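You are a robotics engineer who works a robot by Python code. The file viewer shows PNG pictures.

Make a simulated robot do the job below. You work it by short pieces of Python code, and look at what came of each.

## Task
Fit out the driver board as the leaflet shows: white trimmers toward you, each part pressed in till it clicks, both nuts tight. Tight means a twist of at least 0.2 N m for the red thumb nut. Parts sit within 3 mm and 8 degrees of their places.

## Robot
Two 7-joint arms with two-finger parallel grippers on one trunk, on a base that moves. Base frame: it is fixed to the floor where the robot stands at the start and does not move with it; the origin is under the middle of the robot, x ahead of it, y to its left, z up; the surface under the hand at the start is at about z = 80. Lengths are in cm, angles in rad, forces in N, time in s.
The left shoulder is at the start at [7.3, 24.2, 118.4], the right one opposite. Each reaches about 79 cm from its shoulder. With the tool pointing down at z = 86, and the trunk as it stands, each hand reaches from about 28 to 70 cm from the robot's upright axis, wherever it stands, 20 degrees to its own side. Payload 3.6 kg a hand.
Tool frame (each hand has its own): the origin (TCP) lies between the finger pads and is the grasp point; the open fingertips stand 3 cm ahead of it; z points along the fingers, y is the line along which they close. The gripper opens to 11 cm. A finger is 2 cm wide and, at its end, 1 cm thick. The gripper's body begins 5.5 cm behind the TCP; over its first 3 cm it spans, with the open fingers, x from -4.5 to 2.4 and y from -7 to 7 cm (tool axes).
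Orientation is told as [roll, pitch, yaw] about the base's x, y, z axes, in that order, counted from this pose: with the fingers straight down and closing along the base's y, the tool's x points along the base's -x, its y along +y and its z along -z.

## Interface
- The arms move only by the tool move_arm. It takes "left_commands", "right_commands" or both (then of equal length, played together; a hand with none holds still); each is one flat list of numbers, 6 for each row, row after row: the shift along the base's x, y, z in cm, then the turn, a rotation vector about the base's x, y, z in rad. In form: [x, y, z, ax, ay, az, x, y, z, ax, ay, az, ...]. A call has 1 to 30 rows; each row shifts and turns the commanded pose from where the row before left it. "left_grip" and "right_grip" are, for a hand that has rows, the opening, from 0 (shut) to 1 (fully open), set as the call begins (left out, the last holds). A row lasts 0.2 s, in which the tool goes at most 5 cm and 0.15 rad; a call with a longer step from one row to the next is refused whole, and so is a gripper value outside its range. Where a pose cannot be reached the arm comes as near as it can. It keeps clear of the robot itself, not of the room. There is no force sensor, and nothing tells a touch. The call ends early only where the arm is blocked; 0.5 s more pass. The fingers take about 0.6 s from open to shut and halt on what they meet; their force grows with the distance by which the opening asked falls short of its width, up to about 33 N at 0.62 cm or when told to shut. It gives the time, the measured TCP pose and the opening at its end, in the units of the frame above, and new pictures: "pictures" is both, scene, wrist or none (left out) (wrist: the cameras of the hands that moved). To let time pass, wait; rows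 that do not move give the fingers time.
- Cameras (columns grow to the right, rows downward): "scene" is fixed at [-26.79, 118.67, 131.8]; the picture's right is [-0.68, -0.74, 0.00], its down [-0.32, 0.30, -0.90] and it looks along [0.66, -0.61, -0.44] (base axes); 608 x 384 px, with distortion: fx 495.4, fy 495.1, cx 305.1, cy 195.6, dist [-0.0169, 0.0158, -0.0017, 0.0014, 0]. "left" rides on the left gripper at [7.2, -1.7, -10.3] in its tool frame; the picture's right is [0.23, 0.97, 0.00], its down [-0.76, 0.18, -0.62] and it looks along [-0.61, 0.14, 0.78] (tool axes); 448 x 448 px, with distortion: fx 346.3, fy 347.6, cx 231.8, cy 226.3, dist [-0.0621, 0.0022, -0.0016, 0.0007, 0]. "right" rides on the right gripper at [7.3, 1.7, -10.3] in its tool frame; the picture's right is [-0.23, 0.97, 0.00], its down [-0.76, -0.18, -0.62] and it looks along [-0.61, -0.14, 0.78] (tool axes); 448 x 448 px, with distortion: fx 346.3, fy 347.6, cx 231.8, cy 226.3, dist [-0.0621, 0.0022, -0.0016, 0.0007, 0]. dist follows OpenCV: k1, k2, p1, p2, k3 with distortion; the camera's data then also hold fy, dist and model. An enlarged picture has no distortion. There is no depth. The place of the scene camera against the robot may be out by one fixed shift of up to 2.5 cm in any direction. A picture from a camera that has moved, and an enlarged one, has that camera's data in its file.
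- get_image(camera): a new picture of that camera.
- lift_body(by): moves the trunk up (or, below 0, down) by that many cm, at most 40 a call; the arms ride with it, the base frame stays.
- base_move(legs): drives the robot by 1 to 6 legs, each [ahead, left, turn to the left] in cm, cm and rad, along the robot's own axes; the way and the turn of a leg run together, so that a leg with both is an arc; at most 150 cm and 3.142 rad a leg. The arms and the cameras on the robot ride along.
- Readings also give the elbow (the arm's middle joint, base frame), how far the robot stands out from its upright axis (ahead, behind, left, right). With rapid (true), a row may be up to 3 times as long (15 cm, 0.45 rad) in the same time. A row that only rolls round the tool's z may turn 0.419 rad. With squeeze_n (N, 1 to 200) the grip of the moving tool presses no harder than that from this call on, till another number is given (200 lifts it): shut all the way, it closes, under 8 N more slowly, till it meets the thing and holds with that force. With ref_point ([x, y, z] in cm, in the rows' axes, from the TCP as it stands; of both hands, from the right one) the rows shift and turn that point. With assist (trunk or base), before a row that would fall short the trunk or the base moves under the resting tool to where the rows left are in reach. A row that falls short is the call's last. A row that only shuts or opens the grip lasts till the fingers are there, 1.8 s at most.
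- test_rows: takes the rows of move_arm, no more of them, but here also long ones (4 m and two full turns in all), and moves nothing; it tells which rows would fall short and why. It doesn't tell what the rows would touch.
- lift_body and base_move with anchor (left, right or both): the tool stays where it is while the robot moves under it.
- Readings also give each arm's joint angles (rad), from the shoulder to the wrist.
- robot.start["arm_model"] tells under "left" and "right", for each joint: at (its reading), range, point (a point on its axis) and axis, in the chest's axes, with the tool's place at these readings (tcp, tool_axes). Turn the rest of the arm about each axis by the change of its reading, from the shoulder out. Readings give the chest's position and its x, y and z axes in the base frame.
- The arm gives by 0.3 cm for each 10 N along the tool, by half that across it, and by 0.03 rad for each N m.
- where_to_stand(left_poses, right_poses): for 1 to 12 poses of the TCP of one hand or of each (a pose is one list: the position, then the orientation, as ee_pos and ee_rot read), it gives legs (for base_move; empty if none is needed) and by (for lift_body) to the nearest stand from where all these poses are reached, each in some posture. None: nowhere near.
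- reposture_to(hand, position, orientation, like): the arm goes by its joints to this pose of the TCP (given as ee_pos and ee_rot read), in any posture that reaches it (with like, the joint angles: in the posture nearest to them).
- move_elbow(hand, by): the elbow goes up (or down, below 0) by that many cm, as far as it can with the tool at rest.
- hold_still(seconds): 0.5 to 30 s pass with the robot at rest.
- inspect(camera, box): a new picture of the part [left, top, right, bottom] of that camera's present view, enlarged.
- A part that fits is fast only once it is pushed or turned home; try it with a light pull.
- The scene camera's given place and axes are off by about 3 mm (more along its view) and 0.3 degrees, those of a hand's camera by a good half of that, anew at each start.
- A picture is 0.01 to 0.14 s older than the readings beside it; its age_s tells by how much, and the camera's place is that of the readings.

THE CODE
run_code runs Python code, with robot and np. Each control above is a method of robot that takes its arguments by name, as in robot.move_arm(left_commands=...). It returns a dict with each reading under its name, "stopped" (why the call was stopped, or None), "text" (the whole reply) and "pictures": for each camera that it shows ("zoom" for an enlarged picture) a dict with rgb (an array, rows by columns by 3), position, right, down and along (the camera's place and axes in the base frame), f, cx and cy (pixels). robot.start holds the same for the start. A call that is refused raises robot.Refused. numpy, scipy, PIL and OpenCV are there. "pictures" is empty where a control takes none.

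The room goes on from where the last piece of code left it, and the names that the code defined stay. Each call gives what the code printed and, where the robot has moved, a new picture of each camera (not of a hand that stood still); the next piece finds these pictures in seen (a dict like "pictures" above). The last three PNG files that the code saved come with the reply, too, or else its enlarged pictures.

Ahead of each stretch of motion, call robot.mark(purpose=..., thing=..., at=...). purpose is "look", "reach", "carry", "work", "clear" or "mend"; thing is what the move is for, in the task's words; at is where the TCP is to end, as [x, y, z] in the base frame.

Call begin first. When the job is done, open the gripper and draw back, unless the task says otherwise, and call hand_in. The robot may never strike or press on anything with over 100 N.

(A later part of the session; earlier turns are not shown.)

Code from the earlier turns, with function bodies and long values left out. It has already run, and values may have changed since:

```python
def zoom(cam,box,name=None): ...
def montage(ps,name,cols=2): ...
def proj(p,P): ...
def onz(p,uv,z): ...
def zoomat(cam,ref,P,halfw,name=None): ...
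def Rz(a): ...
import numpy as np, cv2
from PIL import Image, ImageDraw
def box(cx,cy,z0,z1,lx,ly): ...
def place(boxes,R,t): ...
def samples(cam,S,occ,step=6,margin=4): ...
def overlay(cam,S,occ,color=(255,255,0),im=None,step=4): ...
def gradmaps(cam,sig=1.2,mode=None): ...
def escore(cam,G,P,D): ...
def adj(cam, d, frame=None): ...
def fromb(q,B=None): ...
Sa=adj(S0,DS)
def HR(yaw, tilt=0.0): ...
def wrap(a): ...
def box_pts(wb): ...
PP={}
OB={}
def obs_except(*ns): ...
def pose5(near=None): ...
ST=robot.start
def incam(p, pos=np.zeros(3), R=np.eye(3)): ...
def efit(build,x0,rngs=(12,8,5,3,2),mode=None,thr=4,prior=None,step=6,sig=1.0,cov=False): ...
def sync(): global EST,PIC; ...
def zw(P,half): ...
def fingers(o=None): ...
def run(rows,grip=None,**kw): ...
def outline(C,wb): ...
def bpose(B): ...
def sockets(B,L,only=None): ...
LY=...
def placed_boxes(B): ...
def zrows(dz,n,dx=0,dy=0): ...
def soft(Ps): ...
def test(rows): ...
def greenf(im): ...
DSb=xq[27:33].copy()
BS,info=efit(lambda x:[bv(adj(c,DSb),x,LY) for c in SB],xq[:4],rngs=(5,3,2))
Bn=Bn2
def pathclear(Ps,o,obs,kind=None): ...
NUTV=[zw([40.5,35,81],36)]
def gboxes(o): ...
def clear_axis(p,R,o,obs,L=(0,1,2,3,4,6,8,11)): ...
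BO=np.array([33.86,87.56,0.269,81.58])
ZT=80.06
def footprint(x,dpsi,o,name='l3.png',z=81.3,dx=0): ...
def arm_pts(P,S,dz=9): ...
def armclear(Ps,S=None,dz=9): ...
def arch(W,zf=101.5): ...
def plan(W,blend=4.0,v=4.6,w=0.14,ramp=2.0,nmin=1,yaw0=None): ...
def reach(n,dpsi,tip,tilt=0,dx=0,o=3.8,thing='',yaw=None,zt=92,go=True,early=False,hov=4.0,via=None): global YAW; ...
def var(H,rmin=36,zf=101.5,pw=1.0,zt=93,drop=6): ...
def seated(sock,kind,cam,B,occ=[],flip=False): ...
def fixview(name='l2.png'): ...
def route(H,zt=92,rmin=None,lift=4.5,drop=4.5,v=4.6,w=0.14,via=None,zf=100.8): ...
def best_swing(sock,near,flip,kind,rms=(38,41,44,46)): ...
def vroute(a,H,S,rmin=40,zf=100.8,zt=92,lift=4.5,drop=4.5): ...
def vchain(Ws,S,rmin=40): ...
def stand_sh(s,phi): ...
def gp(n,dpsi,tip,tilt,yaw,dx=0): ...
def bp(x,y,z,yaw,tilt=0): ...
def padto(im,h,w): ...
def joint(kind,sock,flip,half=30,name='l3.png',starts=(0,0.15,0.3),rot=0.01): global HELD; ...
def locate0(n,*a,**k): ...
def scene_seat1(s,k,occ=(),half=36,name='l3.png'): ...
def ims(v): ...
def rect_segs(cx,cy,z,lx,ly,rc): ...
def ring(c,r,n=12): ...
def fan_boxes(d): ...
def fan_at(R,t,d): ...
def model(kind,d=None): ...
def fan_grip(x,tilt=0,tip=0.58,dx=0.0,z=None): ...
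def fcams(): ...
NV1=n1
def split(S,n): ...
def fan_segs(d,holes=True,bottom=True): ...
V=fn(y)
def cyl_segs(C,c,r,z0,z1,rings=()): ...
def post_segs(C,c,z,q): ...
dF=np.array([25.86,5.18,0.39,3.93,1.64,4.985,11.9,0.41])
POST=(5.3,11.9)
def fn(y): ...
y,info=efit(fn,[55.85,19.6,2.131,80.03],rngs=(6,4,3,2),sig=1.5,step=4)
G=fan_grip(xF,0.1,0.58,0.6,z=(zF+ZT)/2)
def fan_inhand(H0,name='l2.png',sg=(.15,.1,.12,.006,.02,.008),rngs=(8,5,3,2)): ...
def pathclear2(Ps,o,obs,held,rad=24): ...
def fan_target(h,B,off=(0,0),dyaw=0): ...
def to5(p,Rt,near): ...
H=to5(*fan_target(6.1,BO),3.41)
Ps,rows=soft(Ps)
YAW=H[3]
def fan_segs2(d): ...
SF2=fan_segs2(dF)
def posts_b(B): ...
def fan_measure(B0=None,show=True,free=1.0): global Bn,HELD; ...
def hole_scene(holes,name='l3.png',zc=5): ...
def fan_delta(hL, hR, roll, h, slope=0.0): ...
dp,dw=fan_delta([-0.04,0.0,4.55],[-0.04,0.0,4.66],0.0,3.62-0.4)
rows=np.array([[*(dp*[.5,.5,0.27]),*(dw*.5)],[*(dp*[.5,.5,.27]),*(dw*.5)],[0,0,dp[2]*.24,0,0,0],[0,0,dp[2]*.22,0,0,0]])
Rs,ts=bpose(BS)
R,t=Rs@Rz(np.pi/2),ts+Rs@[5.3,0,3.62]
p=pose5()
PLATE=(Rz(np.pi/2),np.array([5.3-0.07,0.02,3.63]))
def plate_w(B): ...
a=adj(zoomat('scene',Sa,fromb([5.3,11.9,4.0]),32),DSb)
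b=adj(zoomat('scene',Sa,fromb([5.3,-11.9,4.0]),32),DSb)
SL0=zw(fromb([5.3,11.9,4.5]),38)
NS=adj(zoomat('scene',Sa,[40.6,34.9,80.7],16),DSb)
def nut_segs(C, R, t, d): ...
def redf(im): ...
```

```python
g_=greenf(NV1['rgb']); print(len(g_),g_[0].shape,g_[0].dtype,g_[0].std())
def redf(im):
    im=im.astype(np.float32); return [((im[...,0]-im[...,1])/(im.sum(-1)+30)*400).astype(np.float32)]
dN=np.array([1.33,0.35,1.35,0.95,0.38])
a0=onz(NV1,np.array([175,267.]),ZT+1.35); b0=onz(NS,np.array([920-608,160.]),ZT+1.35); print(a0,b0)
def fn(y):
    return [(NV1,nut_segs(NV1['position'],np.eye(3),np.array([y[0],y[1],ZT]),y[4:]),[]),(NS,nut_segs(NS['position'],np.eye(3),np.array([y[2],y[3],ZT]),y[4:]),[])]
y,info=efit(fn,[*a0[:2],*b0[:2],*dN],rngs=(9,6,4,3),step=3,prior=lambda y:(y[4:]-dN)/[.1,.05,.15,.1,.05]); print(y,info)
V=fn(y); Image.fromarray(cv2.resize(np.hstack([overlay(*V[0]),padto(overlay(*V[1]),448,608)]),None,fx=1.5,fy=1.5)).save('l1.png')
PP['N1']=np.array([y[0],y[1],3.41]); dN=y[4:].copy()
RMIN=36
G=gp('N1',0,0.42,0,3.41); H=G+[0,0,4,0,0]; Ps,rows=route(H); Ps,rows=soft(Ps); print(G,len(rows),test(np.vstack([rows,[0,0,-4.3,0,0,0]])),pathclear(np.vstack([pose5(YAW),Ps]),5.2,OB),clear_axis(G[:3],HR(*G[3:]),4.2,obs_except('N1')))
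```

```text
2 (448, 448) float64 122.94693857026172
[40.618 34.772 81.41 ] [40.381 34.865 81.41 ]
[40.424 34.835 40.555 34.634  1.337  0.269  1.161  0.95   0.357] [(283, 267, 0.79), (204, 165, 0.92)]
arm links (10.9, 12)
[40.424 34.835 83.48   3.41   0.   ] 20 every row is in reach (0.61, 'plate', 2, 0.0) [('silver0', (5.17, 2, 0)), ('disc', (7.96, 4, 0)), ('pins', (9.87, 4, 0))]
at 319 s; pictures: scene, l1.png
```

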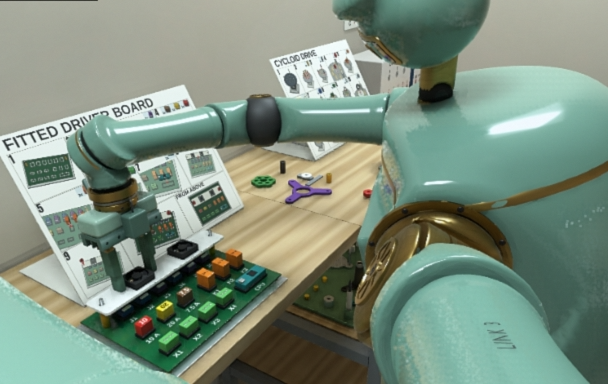

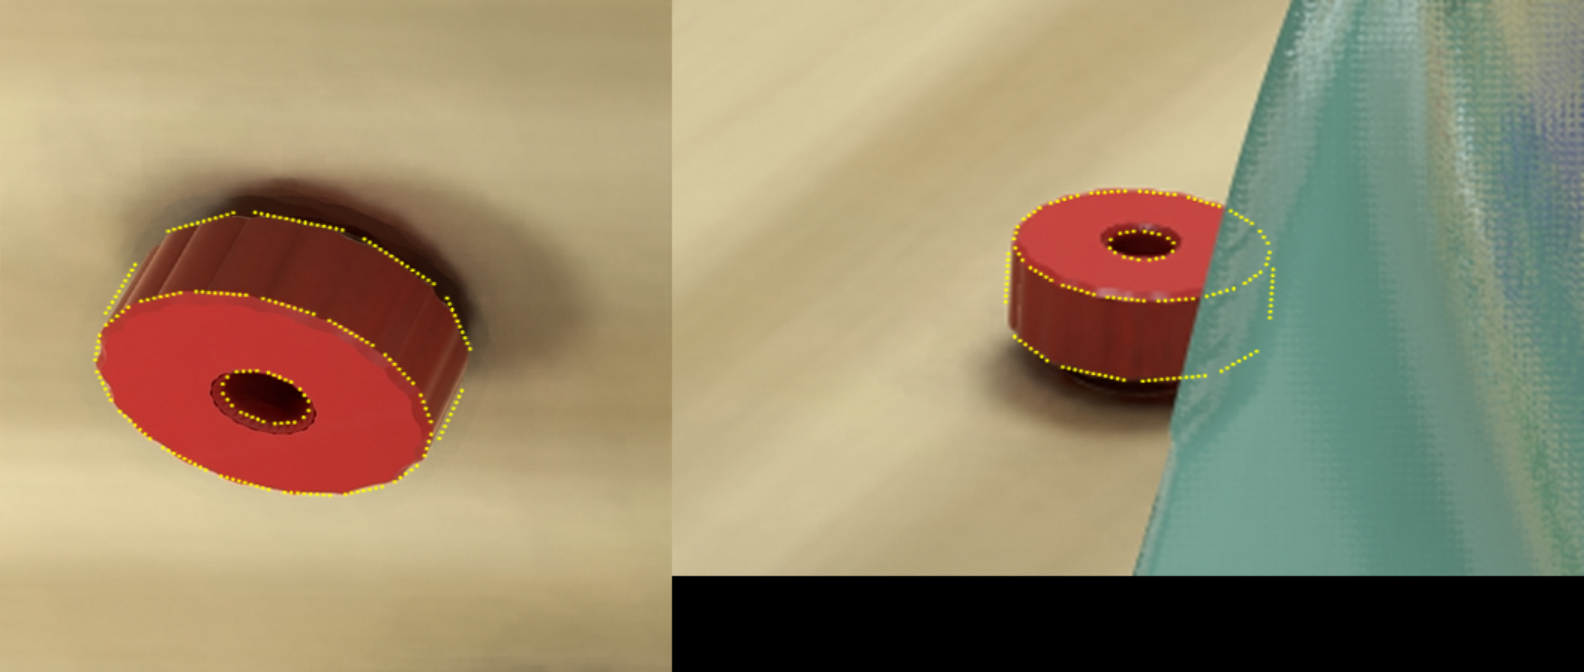

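```python
PP['N1']=np.array([40.52,34.8,3.41]); dN=np.array([1.3,0.39,1.28,0.95,0.42])
G=gp('N1',0,0.42,0,3.41); H=G+[0,0,4,0,0]; Ps,rows=route(H); Ps,rows=soft(Ps); t=test(np.vstack([rows,[0,0,-4.3,0,0,0]])); c=pathclear(np.vstack([pose5(YAW),Ps]),5.2,OB); print(t,c,Ps[:3])
assert t.startswith('every') and c[0]>0.4
robot.mark(purpose='reach',thing='red thumb nut',at=list(G[:3]))
run(rows); YAW=H[3]; sync()
NH=zw(np.array([40.52,34.8,80.8]),40)
def fn(y):
    return [(c,nut_segs(c['position'],np.eye(3),np.array([y[0]+dx,y[1]+dy,ZT]),[y[2],y[3],y[4],0.95,y[5]]),[]) for c,dx,dy in ((NH,0,0),(NV1,y[6],y[7]))]
y0=np.array([40.52,34.8,1.3,0.39,1.28,0.42,0,0])
y,info=efit(fn,y0,rngs=(12,9,6,4,3),step=3,prior=lambda y:(y-y0)[2:]/[.1,.1,.1,.03,.04,.04]); print(y,info)
V=fn(y); Image.fromarray(cv2.resize(np.hstack([overlay(*V[0]),overlay(*V[1])]),None,fx=1.5,fy=1.5)).save('l1.png')
```

```text
arm links (10.9, 12)
every row is in reach (0.61, 'plate', 2, 0.0) [[38.379 94.005 90.246  3.411  0.097]
 [38.439 92.361 92.858  3.411  0.094]
 [38.594 88.058 93.114  3.411  0.088]]
t 323.2 pose [40.413 34.788 87.518 -2.875  0.006] miss [-0.107 -0.012  0.038] [ 0.001  0.007 -0.002] open 5.21 stop None 
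   q [2.121, 2.159, -1.775, 2.293, 2.21, -2.115, -1.967] elbow [17.03, 18.23, 102.93]
[40.346 34.895  1.335  0.236  1.12   0.423  0.035 -0.039] [(415, 384, 1.28), (292, 258, 0.95)]
at 323 s; pictures: scene, right, l1.png
```

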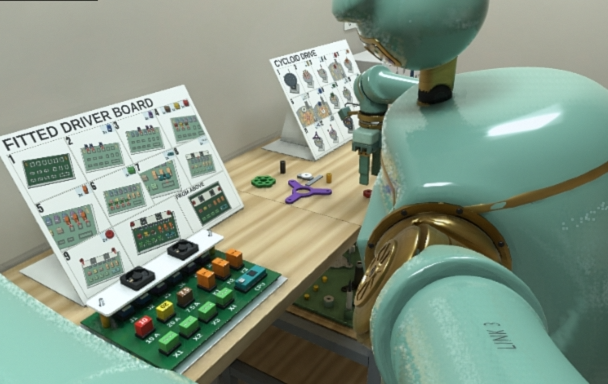

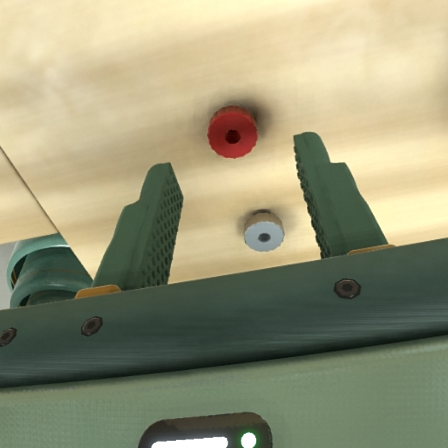

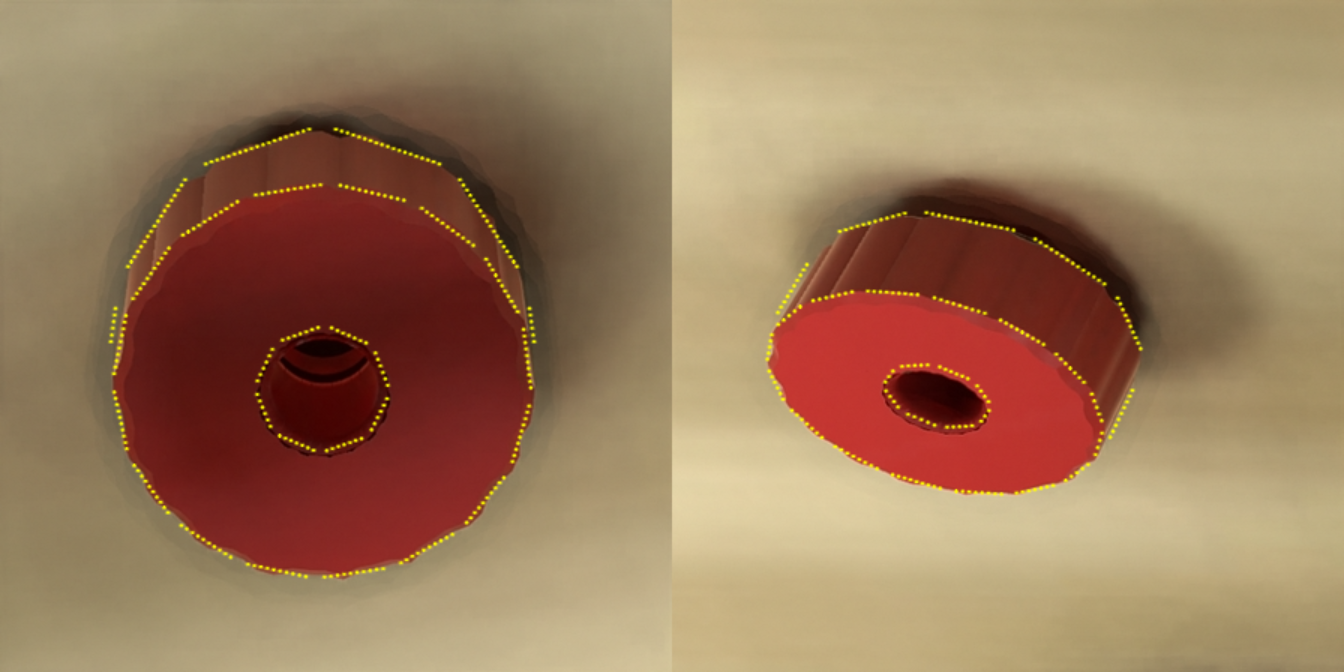

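```python
dN=np.array([1.3,0.3,1.2,0.95,0.42])
def ring2(c,r,n=16):
    return ring(c,r*(1+np.pi**2/(3*n*n)),n)
def arc(c,r,a0,a1,n):
    t=np.linspace(a0,a1,n+1); r=r*(1+((a1-a0)/n)**2/12); P=np.stack([c[0]+r*np.cos(t),c[1]+r*np.sin(t),np.full(n+1,c[2])],1); return np.stack([P[:-1],P[1:]],1)
def nut_segs(C,R,t,d=None,boss=False):
    r,z0,H,rb,rh=dN if d is None else d; c=R.T@(C-t); a=np.arctan2(c[1],c[0])
    S=[cyl_segs(c,np.zeros(3),r,z0+.08,H-.08),arc([0,0,z0+.02],r-0.01,a-1.25,a+1.25,6),ring2([0,0,H-.02],r-0.015,14),ring2([0,0,H],rh,8)]
    return np.vstack(S)@R.T+t
def nut_find(x0,z=None,half=40,name='l1.png'):
    z=ZT if z is None else z; c=zw(np.array([x0[0],x0[1],z+.8]),half); fo=[(R,cc,h+.08) for R,cc,h in fingers()]
    fn=lambda y:[(c,nut_segs(c['position'],np.eye(3),np.array([y[0],y[1],z])),fo)]
    y,info=efit(fn,x0[:2],rngs=(14,9,6,4,3),step=3); print('nut',y,info); montage([overlay(*fn(y)[0]),PIC['rgb']],name); return y
def nut_inhand(t0,name='l2.png',sg=(.2,.05,.04),half=46,R0=None):
    R0=np.diag([-1.,1,-1]) if R0 is None else R0; c=incam(zw(EST[0]+EST[1]@(t0+R0@[0,0,.8]),half)); fo=[(EST[1].T@R,EST[1].T@(cc-EST[0]),h+.06) for R,cc,h in fingers()]
    fn=lambda y:[(c,nut_segs(c['position'],R0,t0+y),fo)]
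    y,info=efit(fn,np.zeros(3),rngs=(14,9,6,4,3),step=3,sig=3,prior=lambda y:y/np.array(sg)); print('nut in hand',t0+y,info)
    if name: montage([overlay(*fn(y)[0]),PIC['rgb']],name)
    return t0+y,c
xN=nut_find([40.38,34.9]); PP['N1'][:2]=xN
G=gp('N1',0,0.36,0,3.41); G[3]=pose5(YAW)[3]
Ps,rows=plan([G+[0,0,2,0,0],G],v=1.6,blend=1.5,ramp=1.5,yaw0=YAW); t=test(rows); print(t,pathclear(Ps,4.0,obs_except('N1'))); assert t.startswith('every')
run(rows,grip=4.0); YAW=G[3]
tN=EST[1].T@(np.array([*xN,ZT])-EST[0]); print('expected',tN)
tN,_=nut_inhand(tN,sg=(.2,.2,.05))
```

```text
nut [40.372 34.896] [(418, 396, 1.28)]
every row is in reach (5.1, 'silver0', 2, 4.0)
t 324.7 pose [40.385 34.803 83.255 -2.873 -0.004] miss [ 0.013 -0.093 -0.165] [ 0.    -0.004  0.002] open 4.04 stop None 
   q [2.199, 2.196, -1.953, 2.29, 2.03, -2.018, -2.042] elbow [16.49, 18.51, 100.66]
expected [ 0.001 -0.096  3.195]
nut in hand [-0.024 -0.002  3.26 ] [(434, 351, 1.04)]
at 325 s; pictures: scene, right, l1.png, l2.png
```

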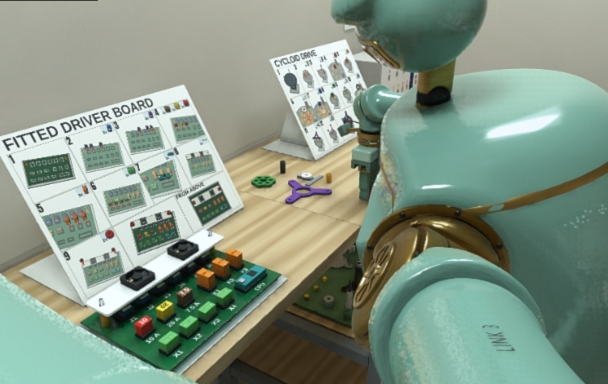

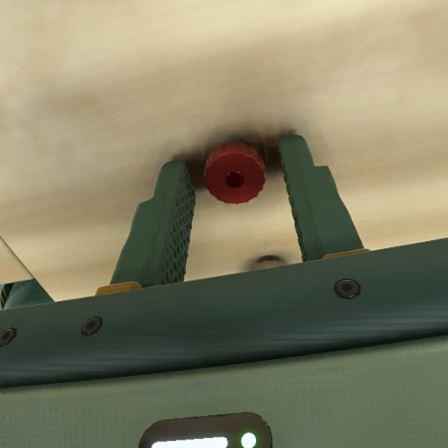

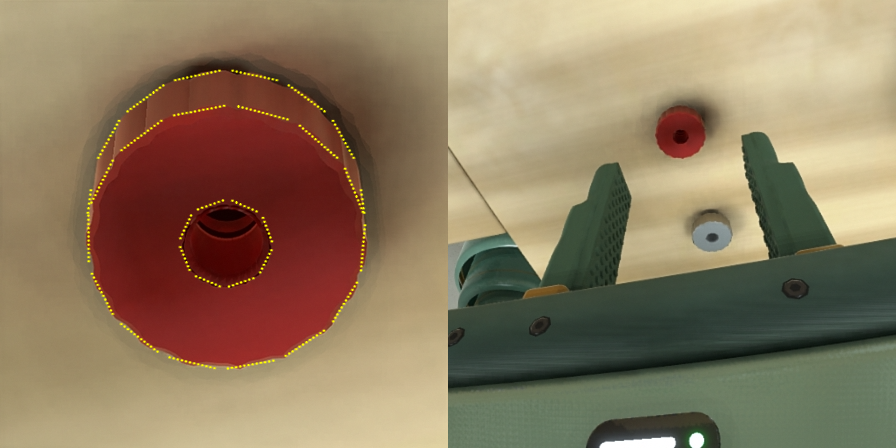

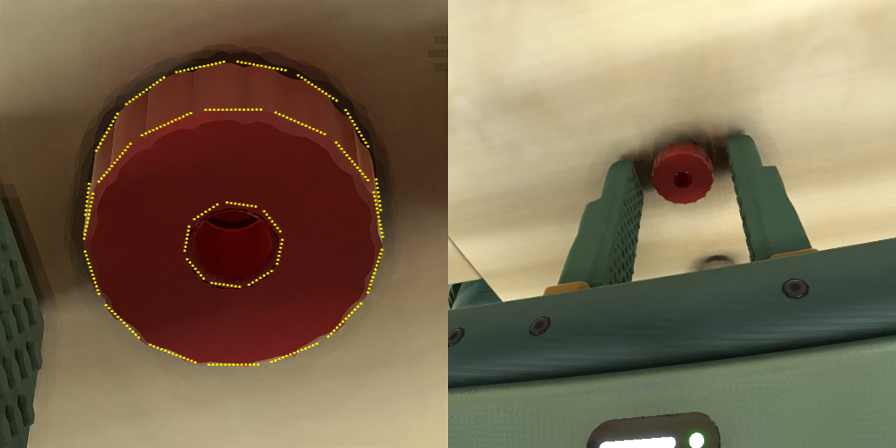

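```python
run(np.zeros(6),grip=0); OB.pop('N1')
tN,cN0=nut_inhand(tN,sg=(.2,.1,.04))
def nut_pose(s,h,yaw,B=None):
    B=BO if B is None else B; R=HR(yaw,0); return np.array([*(fromb([POST[0],s*POST[1],h],B)-R@tN),yaw,0])
H=nut_pose(1,5.95,5.28); print(H)
RMIN=36; Ps,rows=route(H,zt=93,drop=4); Ps,rows=soft(Ps); print(len(rows),test(np.vstack([rows,[0,0,-2.2,0,0,0]])))
print(pathclear2(np.vstack([pose5(YAW),Ps]),2.55,OB,[(np.eye(3),tN-[0,0,.6],np.array([1.3,1.3,.6]))]))
Z=nut_pose(1,4.0,5.28); ring_=[Z+[0,0,0,-a,0] for a in np.linspace(0,6.2,25)]; print(pathclear2(ring_,3.8,OB,[]))
spin=np.array([[0,0,-1.,0,0,0]]+[[0,0,0,0,0,-1.15]]*5)
print(test(np.vstack([rows,spin])))
```

```text
t 325.2 pose [40.425 34.753 83.388 -2.876 -0.005] miss [ 0.04  -0.05   0.133] [ 0.002 -0.    -0.003] open 2.47 stop None 
   q [2.197, 2.194, -1.951, 2.29, 2.032, -2.019, -2.04] elbow [16.22, 18.58, 101.03]
nut in hand [-0.02   0.012  3.279] [(310, 260, 1.11)]
[ 35.786 100.451  90.809   5.28    0.   ]
arm links (10.7, 0)
22 every row is in reach
[('posts', (0.65, 9, 22.0)), ('plate', (1.93, 9, 22.0)), ('placed', (3.32, 9, 22.0)), ('silver0', (4.67, 9, 0.3)), ('disc', (7.88, 4, 0.0)), ('leaf1', (9.56, 2, 22.0))]
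[('plate', (0.26, 2, 24.0)), ('posts', (1.37, 2, 16.7)), ('placed', (1.56, 2, 4.0)), ('leaf1', (7.85, 6, 6.3))]
every row is in reach
at 325 s; pictures: scene, right, l2.png
```

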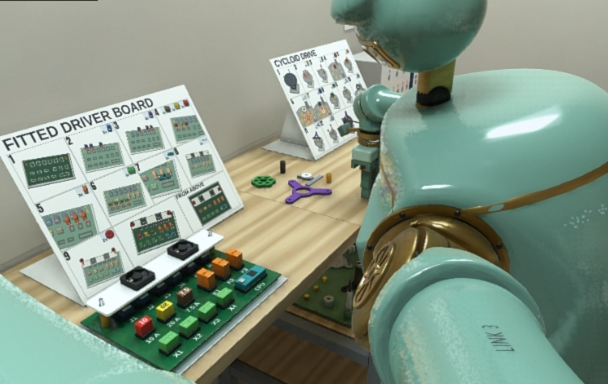

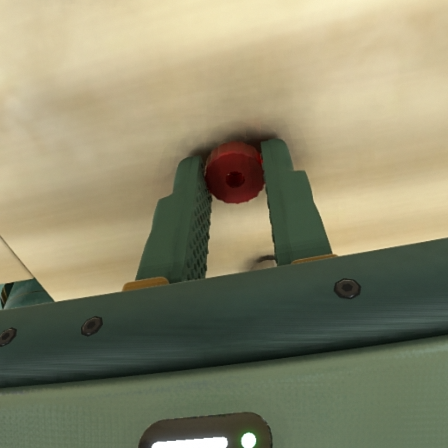

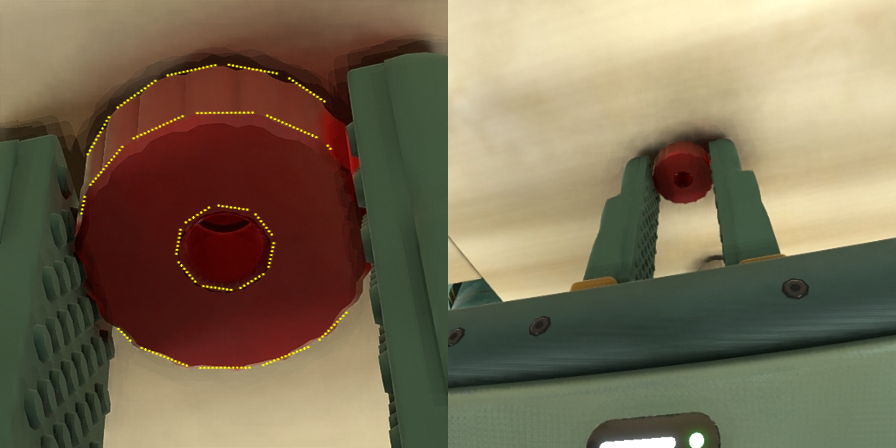

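```python
robot.mark(purpose='carry',thing='red thumb nut',at=list(nut_pose(1,5.0,5.28)[:3]))
r=run(rows); YAW=H[3]; print(ST["right joints allow a turn about the tool's z of"])
tN1,cN=nut_inhand(tN,sg=(.2,.1,.15))
a=adj(zoomat('scene',Sa,fromb([5.3,11.9,5.3]),32),DSb); Image.fromarray(cv2.resize(a['rgb'],None,fx=1.5,fy=1.5)).save('l3.png')
Image.fromarray(zw(fromb([5.3,11.9,4.5]),80)['rgb']).save('l1.png')
```

```text
t 329.9 pose [ 35.675 100.606  90.642  -1.002   0.002] miss [-0.111  0.155 -0.167] [-0.002 -0.001  0.002] open 2.47 stop None 
   q [1.676, -0.178, -1.22, 0.958, 2.028, -2.243, -2.836] elbow [34.81, 71.97, 104.66]
[6.283, -0.175]
nut in hand [-0.001  0.013  3.241] [(310, 280, 1.25)]
at 330 s; pictures: scene, right, l2.png, l3.png, l1.png
```

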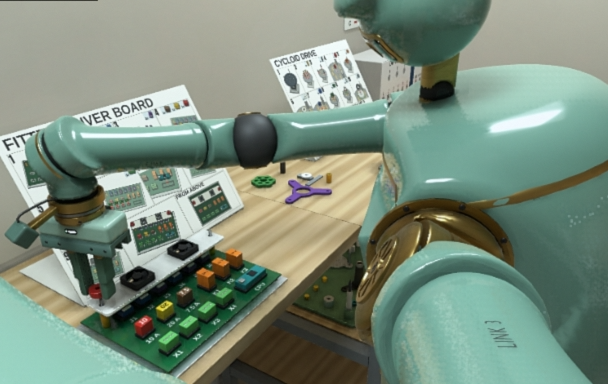

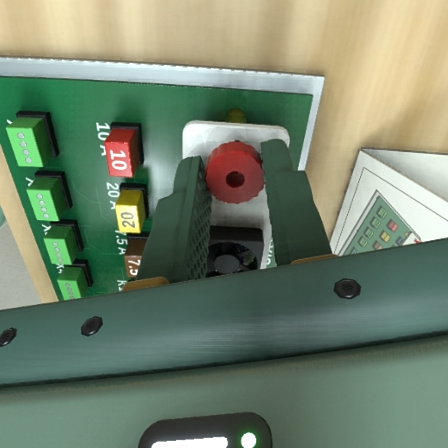

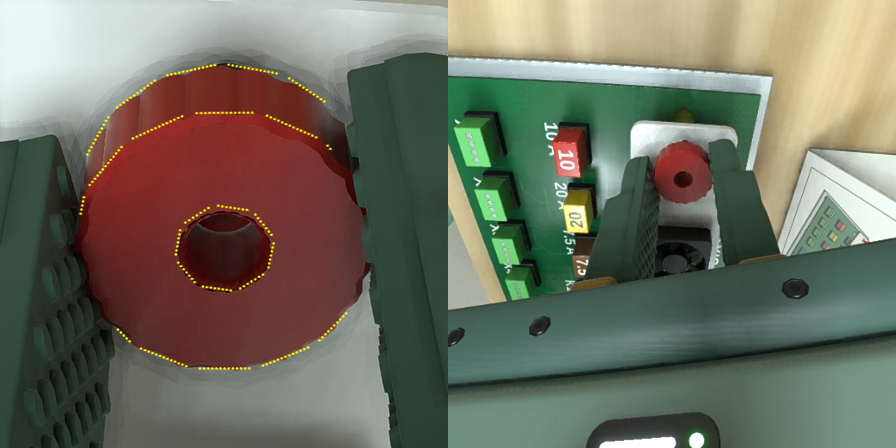

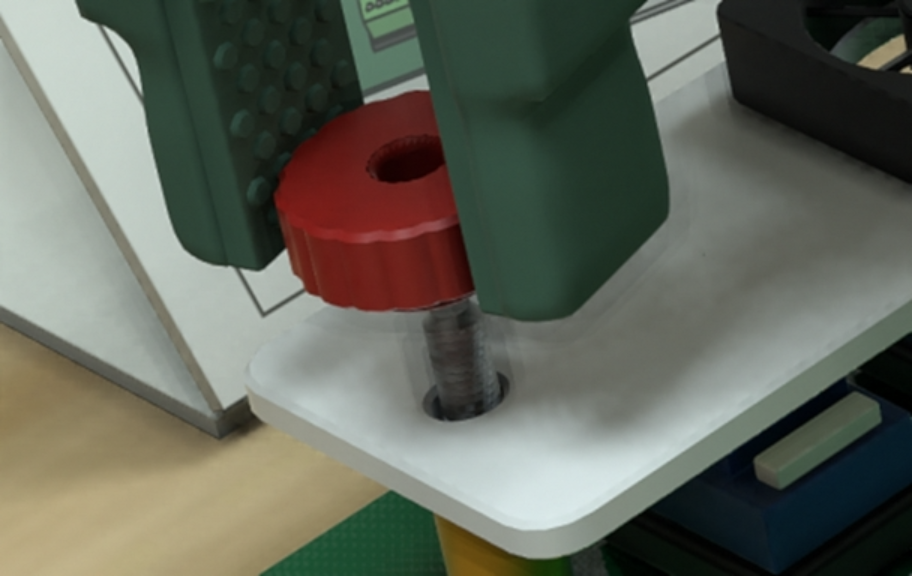

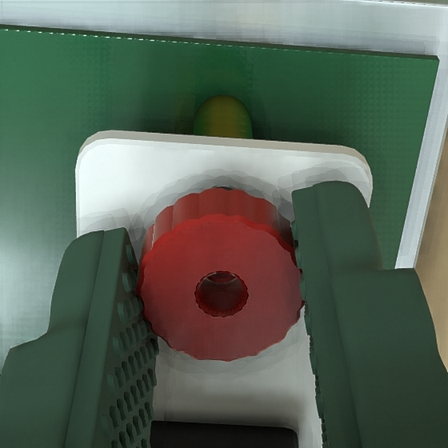

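```python
tN=(tN+tN1)/2; RN=np.diag([-1.,1,-1])
def nut_box(R,t): return place([box(0,0,0.3,1.2,1.85,1.85)],R,t)+place([box(0,0,0.3,1.2,1.85,1.85)],R@Rz(np.pi/4),t)+place([box(0,0,0.3,1.2,1.85,1.85)],R@Rz(np.pi/8),t)+place([box(0,0,0.3,1.2,1.85,1.85)],R@Rz(3*np.pi/8),t)
def nut_measure(s,B0=None,show=True,sgN=(.1,.06,.06),use_scene=True):
    global Bn,tN
    sync(); B0=BO.copy() if B0 is None else B0; P0=fromb([POST[0],s*POST[1],4.5])
    cn=zw(EST[0]+EST[1]@(tN-[0,0,.8]),46); cp=zw(P0,85); cb=[incam(zoom('right',b),*EST) for b in ([0,50,230,280],[218,50,448,280],[110,0,340,230])]
    sc=adj(zoomat('scene',Sa,fromb([5.3,s*11.9,5.0]),32),DSb)
    fo=[(R,c,h+.1) for R,c,h in fingers()]; ft=[(EST[1].T@R,EST[1].T@(c-EST[0]),h) for R,c,h in fo]
    body=place(gboxes(ST['right_opening'])[4:6],EST[1],EST[0])
    def inboard(x):
        Rb,tb=bpose(x[:6]); return Rb.T@EST[1],Rb.T@(EST[0]-tb)
    def fn(x):
        B=x[:6]; Rb,tb=bpose(B); t=tN+x[6:9]; Rn,tn=EST[1]@RN,EST[0]+EST[1]@t; nb=[(a,b,h+.08) for a,b,h in nut_box(Rn,tn)]
        tp=PLATE[1]+[x[9],x[10],0]; Rp,tw=Rb@PLATE[0],tb+Rb@tp; pb=place(fan_boxes(dF),Rp,tw); pg=[(a,b,h+.06) for a,b,h in pb]
        wb=sockets(B,LY); pl=[(a,b,h+.08) for a,b,h in placed_boxes(B)]
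        out=[(cn,nut_segs(cn['position'],Rn,tn),fo),(cp,SF2@Rp.T+tw,pb+fo+nb+body)]
        for c in cb: out.append((c,outline(c['position'],wb),wb+pl+pg+fo+nb+body+posts_b(B),greenf))
        if use_scene:
            Rt,pt=inboard(x); Bs=np.array([BS[0]+x[11],BS[1]+x[12],BS[2],BS[3]]); Rs,ts=bpose(Bs); Rt,pt=Rs@Rt,ts+Rs@pt
            fs=[(Rt@R,pt+Rt@c,h) for R,c,h in ft]; Rn,tn=Rt@RN,pt+Rt@t; nb=[(a,b,h+.08) for a,b,h in nut_box(Rn,tn)]; pb=place(fan_boxes(dF),Rs@PLATE[0],ts+Rs@tp)
            pc=ts+Rs@[POST[0],s*POST[1],0]
            out.append((sc,nut_segs(sc['position'],Rn,tn),fs))
            out.append((sc,np.vstack([cyl_segs(sc['position'],pc,0.293,BS[3]+4.1,BS[3]+4.95),cyl_segs(sc['position'],pc,0.593,BS[3]+0.3,BS[3]+3.3),SF2@(Rs@PLATE[0]).T+ts+Rs@tp]),fs+nb+pb))
        return out
    x0=np.array([*B0[:4],0,0]+[0]*7,float); xp=x0.copy(); xp[:4]=BO[:4]
    sg=np.array([.25,.25,.008,.2,.006,.006,*sgN,.04,.04,.04,.04])
    # coarse start on the plate and sockets
    best=None
    g=np.linspace(-.3,.3,21); O=np.array([[a,b,c] for a in g for b in g for c in (-.15,0,.15)]); sc_=0
    for v in fn(x0)[1:5]:
        c,S,oc=v[:3]; I,T=samples(c,S,oc,8)
        if len(I)==0: continue
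        Q=S[I,0]+(S[I,1]-S[I,0])*T[:,None]; D_=S[I,1]-S[I,0]; D_/=np.linalg.norm(D_,axis=1)[:,None]
        sc_=sc_+escore(c,gradmaps(c,1.5,v[3] if len(v)>3 else None),Q[None]+O[:,None],D_[None]).sum(1)
    o=O[sc_.argmax()]; x0[[0,1,3]]+=o
    x,info,sd=efit(fn,x0,rngs=(9,6,4,3,2),prior=lambda x:(x-xp)/sg,sig=2,step=4,cov=True)
    Rt,pt=inboard(x); t=tN+x[6:9]; off=pt+Rt@t-[POST[0],s*POST[1],0]
    print('board',x[:4]-BO[:4],x[4:6],'nut in hand',t,'plate',x[9:11],'scene',x[11:],info); print('nut off',off,'axis',Rt[:,2])
    if show:
        V=fn(x); ims=[]
        for c in [cn,cp]+cb+([sc] if use_scene else []):
            im=None
            for v in V:
                if v[0] is c: im=overlay(*v[:3],im=im)
            ims.append(im)
        montage(ims[:5],'l1.png',3)
        if use_scene: Image.fromarray(cv2.resize(ims[5],None,fx=1.5,fy=1.5)).save('l2.png')
    Bn=x[:6].copy(); tN=t; return off,Rt[:,2]
off,ax=nut_measure(1)
```

```text
board [-0.     0.068  0.     0.01 ] [-0.003 -0.002] nut in hand [0.02  0.019 3.194] plate [0.04  0.087] scene [-0.017  0.023] [(225, 168, 1.0), (114, 114, 0.46), (137, 137, 0.18), (0, 0, 0), (45, 45, 0.28), (68, 59, 0.63), (269, 257, 0.9)]
nut off [-0.074  0.123  5.893] axis [-0.001  0.001 -1.   ]
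at 330 s; pictures: l1.png, l2.png
```

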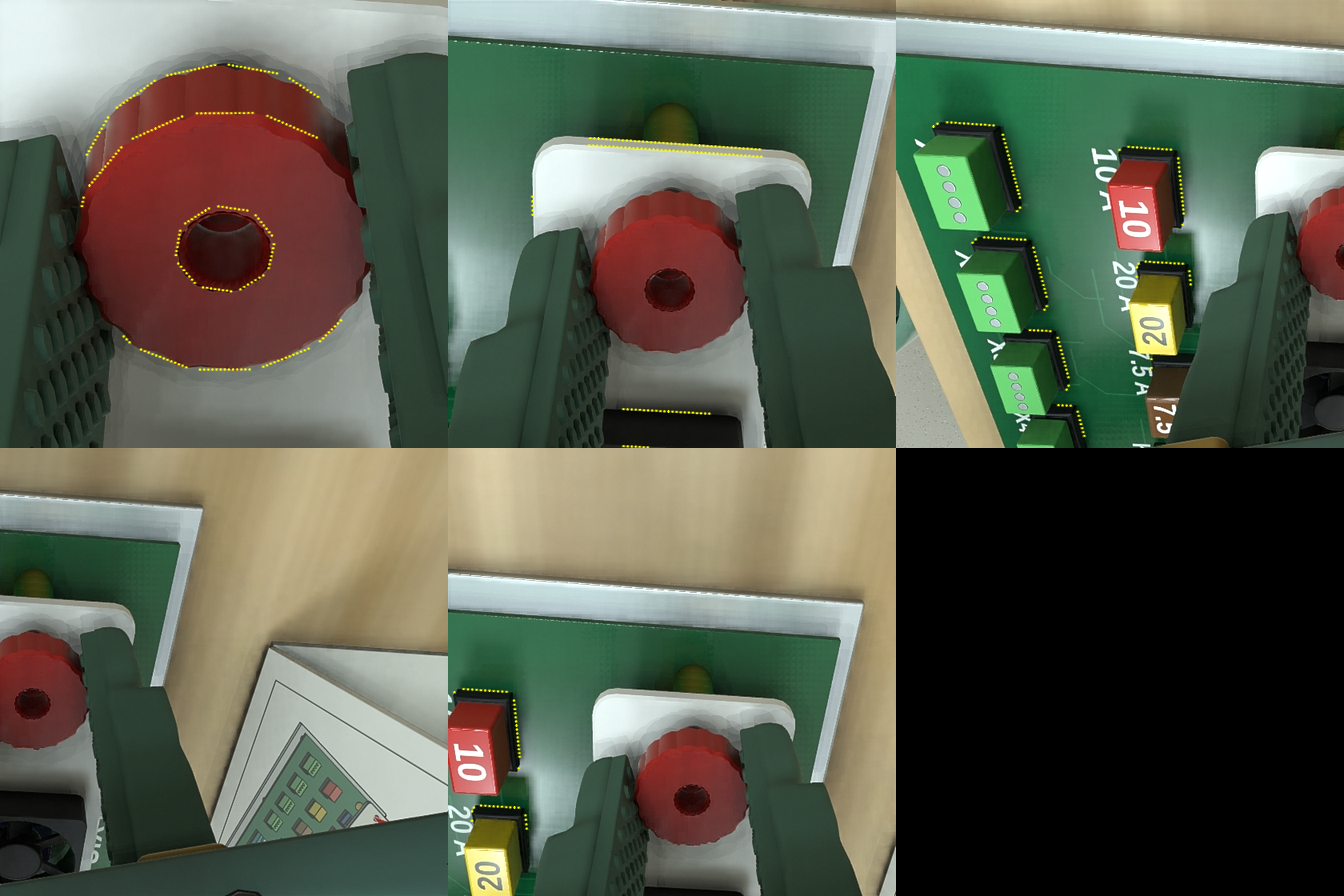

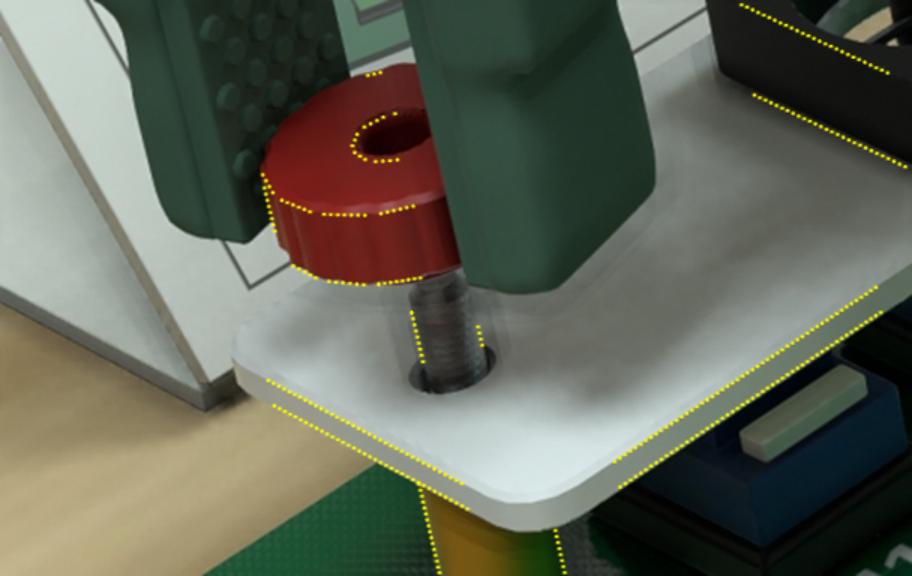

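```python
def nut_move(off,h,bias=(0,0)):
    Rb,tb=bpose(Bn); return Rb@np.array([bias[0]-off[0],bias[1]-off[1],h-off[2]])
dp=nut_move(off,4.72,(0,0.02)); print(dp)
rows=np.array([[*(dp*[.7,.7,.3]),0,0,0],[*(dp*[.3,.3,.25]),0,0,0],[0,0,dp[2]*.25,0,0,0],[0,0,dp[2]*.2,0,0,0]])
run(rows); ZC=4.72   # commanded height of the nut's foot over the board
off,ax=nut_measure(1,Bn,sgN=(.04,.03,.02))
for rw in ([0,0,-0.01,0,0,-0.41],[0,0,0,0,0,-0.41]):
    try: print(rw,robot.test_rows(right_commands=rw*14)['text'])
    except Exception as e: print(rw,e)
```

```text
[ 0.102 -0.083 -1.172]
t 331.1 pose [ 35.853 100.427  89.409  -1.004   0.004] miss [ 0.077 -0.096 -0.061] [-0.002  0.    -0.002] open 2.44 stop None 
   q [1.651, -0.178, -1.223, 0.956, 1.995, -2.222, -2.854] elbow [34.7, 71.98, 103.9]
board [ 0.072 -0.06   0.002 -0.018] [-0.001 -0.005] nut in hand [-0.006  0.013  3.182] plate [0.001 0.089] scene [-0.013  0.025] [(220, 165, 0.95), (101, 101, 0.47), (143, 143, 0.22), (0, 0, 0), (47, 47, 0.36), (64, 56, 0.5), (254, 246, 0.87)]
nut off [0.043 0.018 4.668] axis [-0.004 -0.002 -1.   ]
[0, 0, -0.01, 0, 0, -0.41] every row is in reach
[0, 0, 0, 0, 0, -0.41] every row is in reach
at 331 s; pictures: scene, right, l1.png, l2.png
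```

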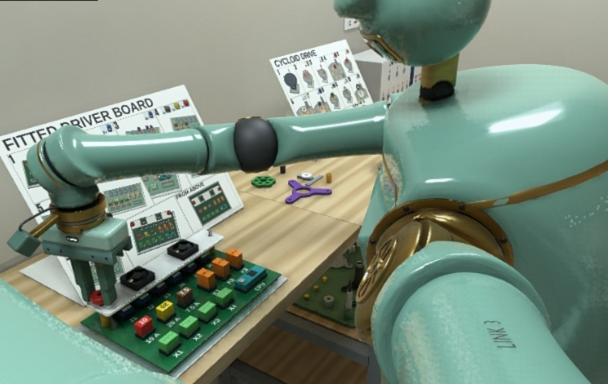

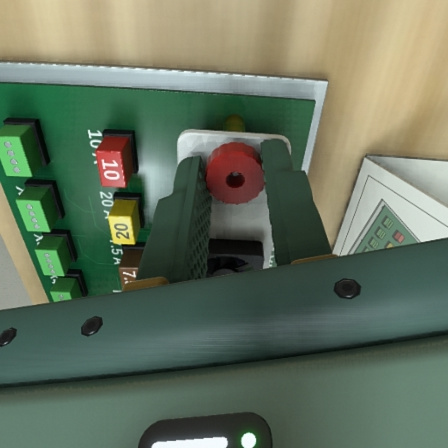

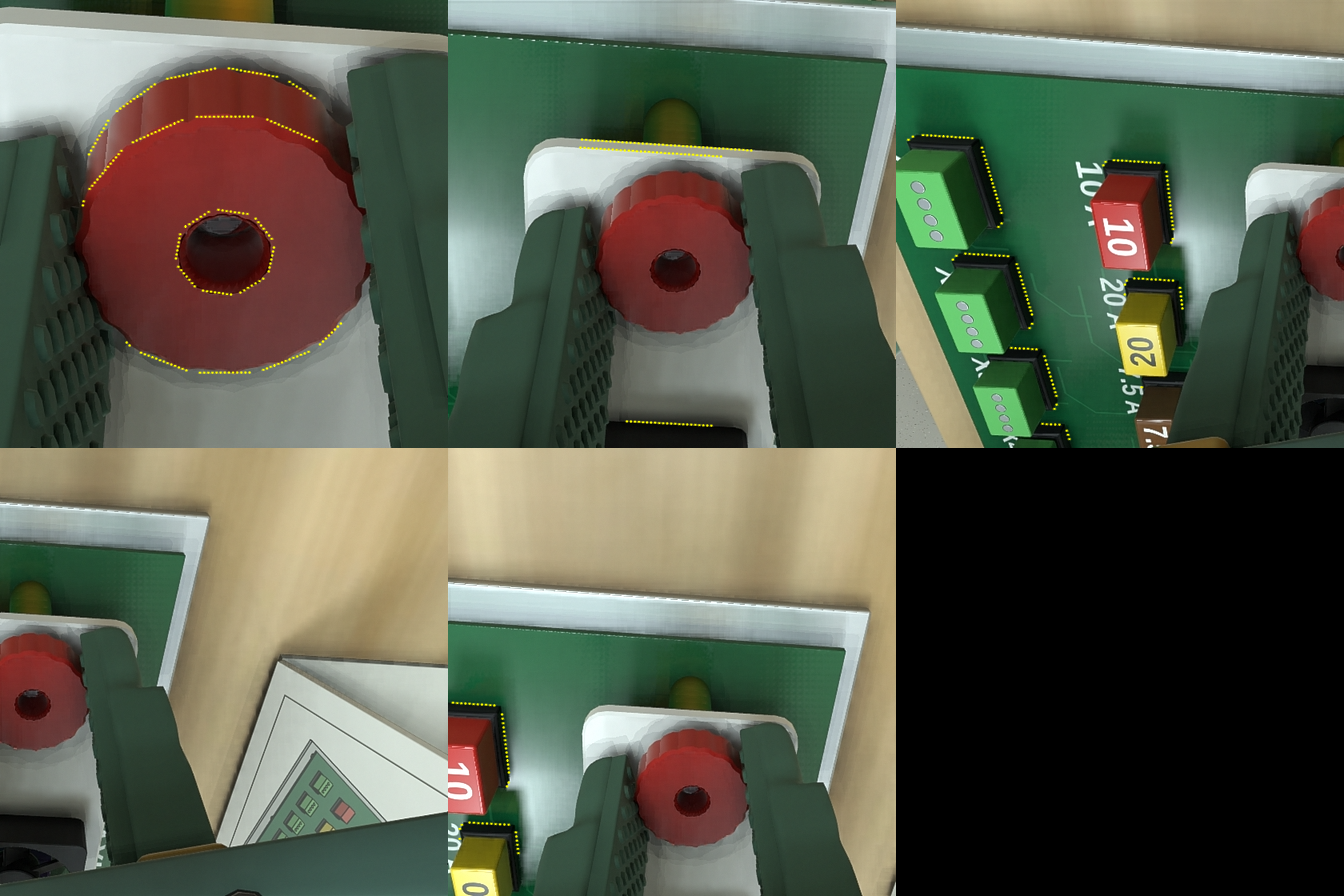

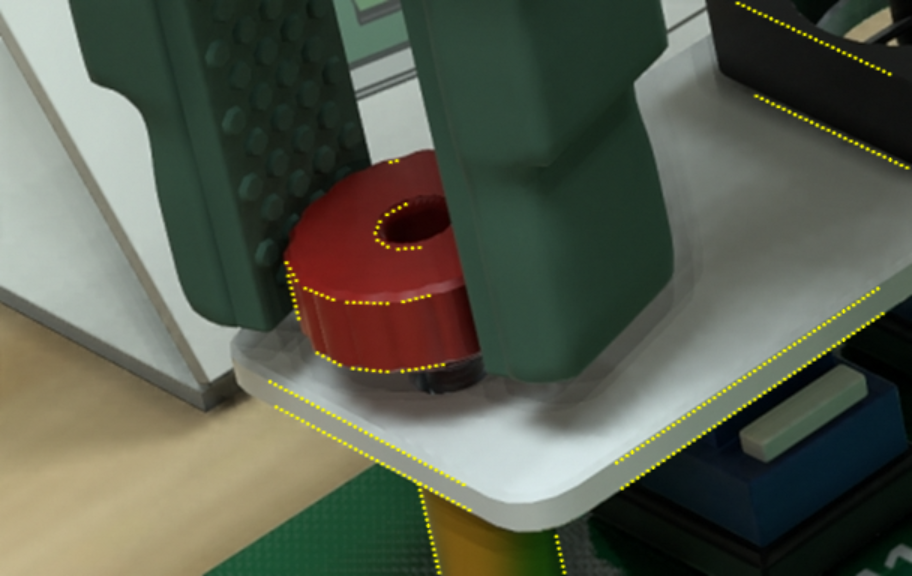

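```python
def spin_rows(ang,dz=0,pre=0,w=0.41,lat=(0,0)):
    # eased turn about the vertical; pre is fed in the first rows, dz along the whole turn
    A=abs(ang); n=int(np.ceil((A-w)/w))+2 if A>w else 2
    s=np.ones(n); s[0]=s[-1]=0.5; s*=A/s.sum(); r=np.zeros((n,6)); r[:,5]=np.sign(ang)*s; r[:,2]=dz*s/A
    k=min(3,n); r[:k,2]+=pre/k; r[:,0]=lat[0]/n; r[:,1]=lat[1]/n
    return r
def spin(rows,grip=None,**kw):
    global YAW
    try: r=run(rows,grip=grip,**kw)
    except robot.Refused as e:
        print('refused:',str(e)[:200]); r=run(rows,grip=grip,rapid=True,**kw)
    YAW+=rows[:,5].sum(); YAW=pose5(YAW)[3]; return r
def lobes(cam,t,name=None,frame=None):
    # phase of the 18 lobes of the nut's top rim, in the tool's frame (cam in tool axes); angle counted about the up axis
    th=np.radians(np.arange(0,360,1.0)); rr=np.arange(1.05,1.5,0.004)
    P=t+np.stack([np.cos(th)[:,None]*rr,np.sin(th)[:,None]*rr,np.full((360,len(rr)),dN[2]-0.03)],-1)@RN.T
    uv=proj(cam,P).astype(np.float32); im=cam['rgb'].astype(np.float32); F=(im[...,0]-im[...,1])/(im.sum(-1)+20)
    Q=cv2.remap(F,uv[...,0],uv[...,1],cv2.INTER_LINEAR); G_=-np.gradient(cv2.GaussianBlur(Q,(0,0),1.5),axis=1); k=G_.argmax(1); r_=rr[k]
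    m=(np.abs(wrap(th))<np.radians(50)); A=np.stack([np.ones(360),np.cos(th),np.sin(th),np.cos(18*th),np.sin(18*th)],1)[m]
    c=np.linalg.lstsq(A,r_[m],rcond=None)[0]; res=r_[m]-A@c
    return np.arctan2(c[4],c[3])/18,np.hypot(c[3],c[4]),res.std()
def nut_phase():
    c=incam(zw(EST[0]+EST[1]@(tN-[0,0,.8]),46)); return lobes(c,tN),c
ph0,c0=nut_phase(); print('lobes',ph0)
robot.mark(purpose='work',thing='red thumb nut',at=list(nut_pose(1,4.02,0)[:3]))
rows=spin_rows(-5.7,dz=-0.12,pre=-0.2); print(len(rows),np.abs(rows[:,5]).max()); ZC-=0.32
spin(rows); print(ST["right joints allow a turn about the tool's z of"])
off,ax=nut_measure(1,Bn,sgN=(.04,.03,.04)); ph1,c1=nut_phase(); print('lobes',ph1,'ZC',ZC)
montage([c0,c1],'l3.png')
```

```text
lobes (np.float64(-0.1559288350301374), np.float64(0.013856207955958624), np.float64(0.009032043498495814))
15 0.40714285714285714
t 334.5 pose [ 35.852 100.432  89.348  -0.422  -0.006] miss [-0.001  0.006  0.258] [ 0.003  0.009 -0.002] open 2.42 stop None 
   q [2.042, -0.187, -1.983, 0.955, 2.499, -1.6, 2.51] elbow [34.65, 72.1, 113.74]
[0.698, -5.934]
board [ 0.017 -0.014 -0.005  0.036] [-0.001  0.006] nut in hand [-0.034  0.012  3.187] plate [0.017 0.096] scene [-0.026  0.025] [(217, 162, 0.82), (167, 167, 0.14), (149, 149, 0.28), (0, 0, 0), (33, 33, 0.24), (108, 97, 0.61), (235, 233, 0.86)]
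nut off [-0.038  0.023  4.566] axis [ 0.001  0.002 -1.   ]
lobes (np.float64(0.1416829392021674), np.float64(0.01729011844295977), np.float64(0.01129099877332697)) ZC 4.3999999999999995
at 334 s; pictures: scene, right, l1.png, l2.png, l3.png
```

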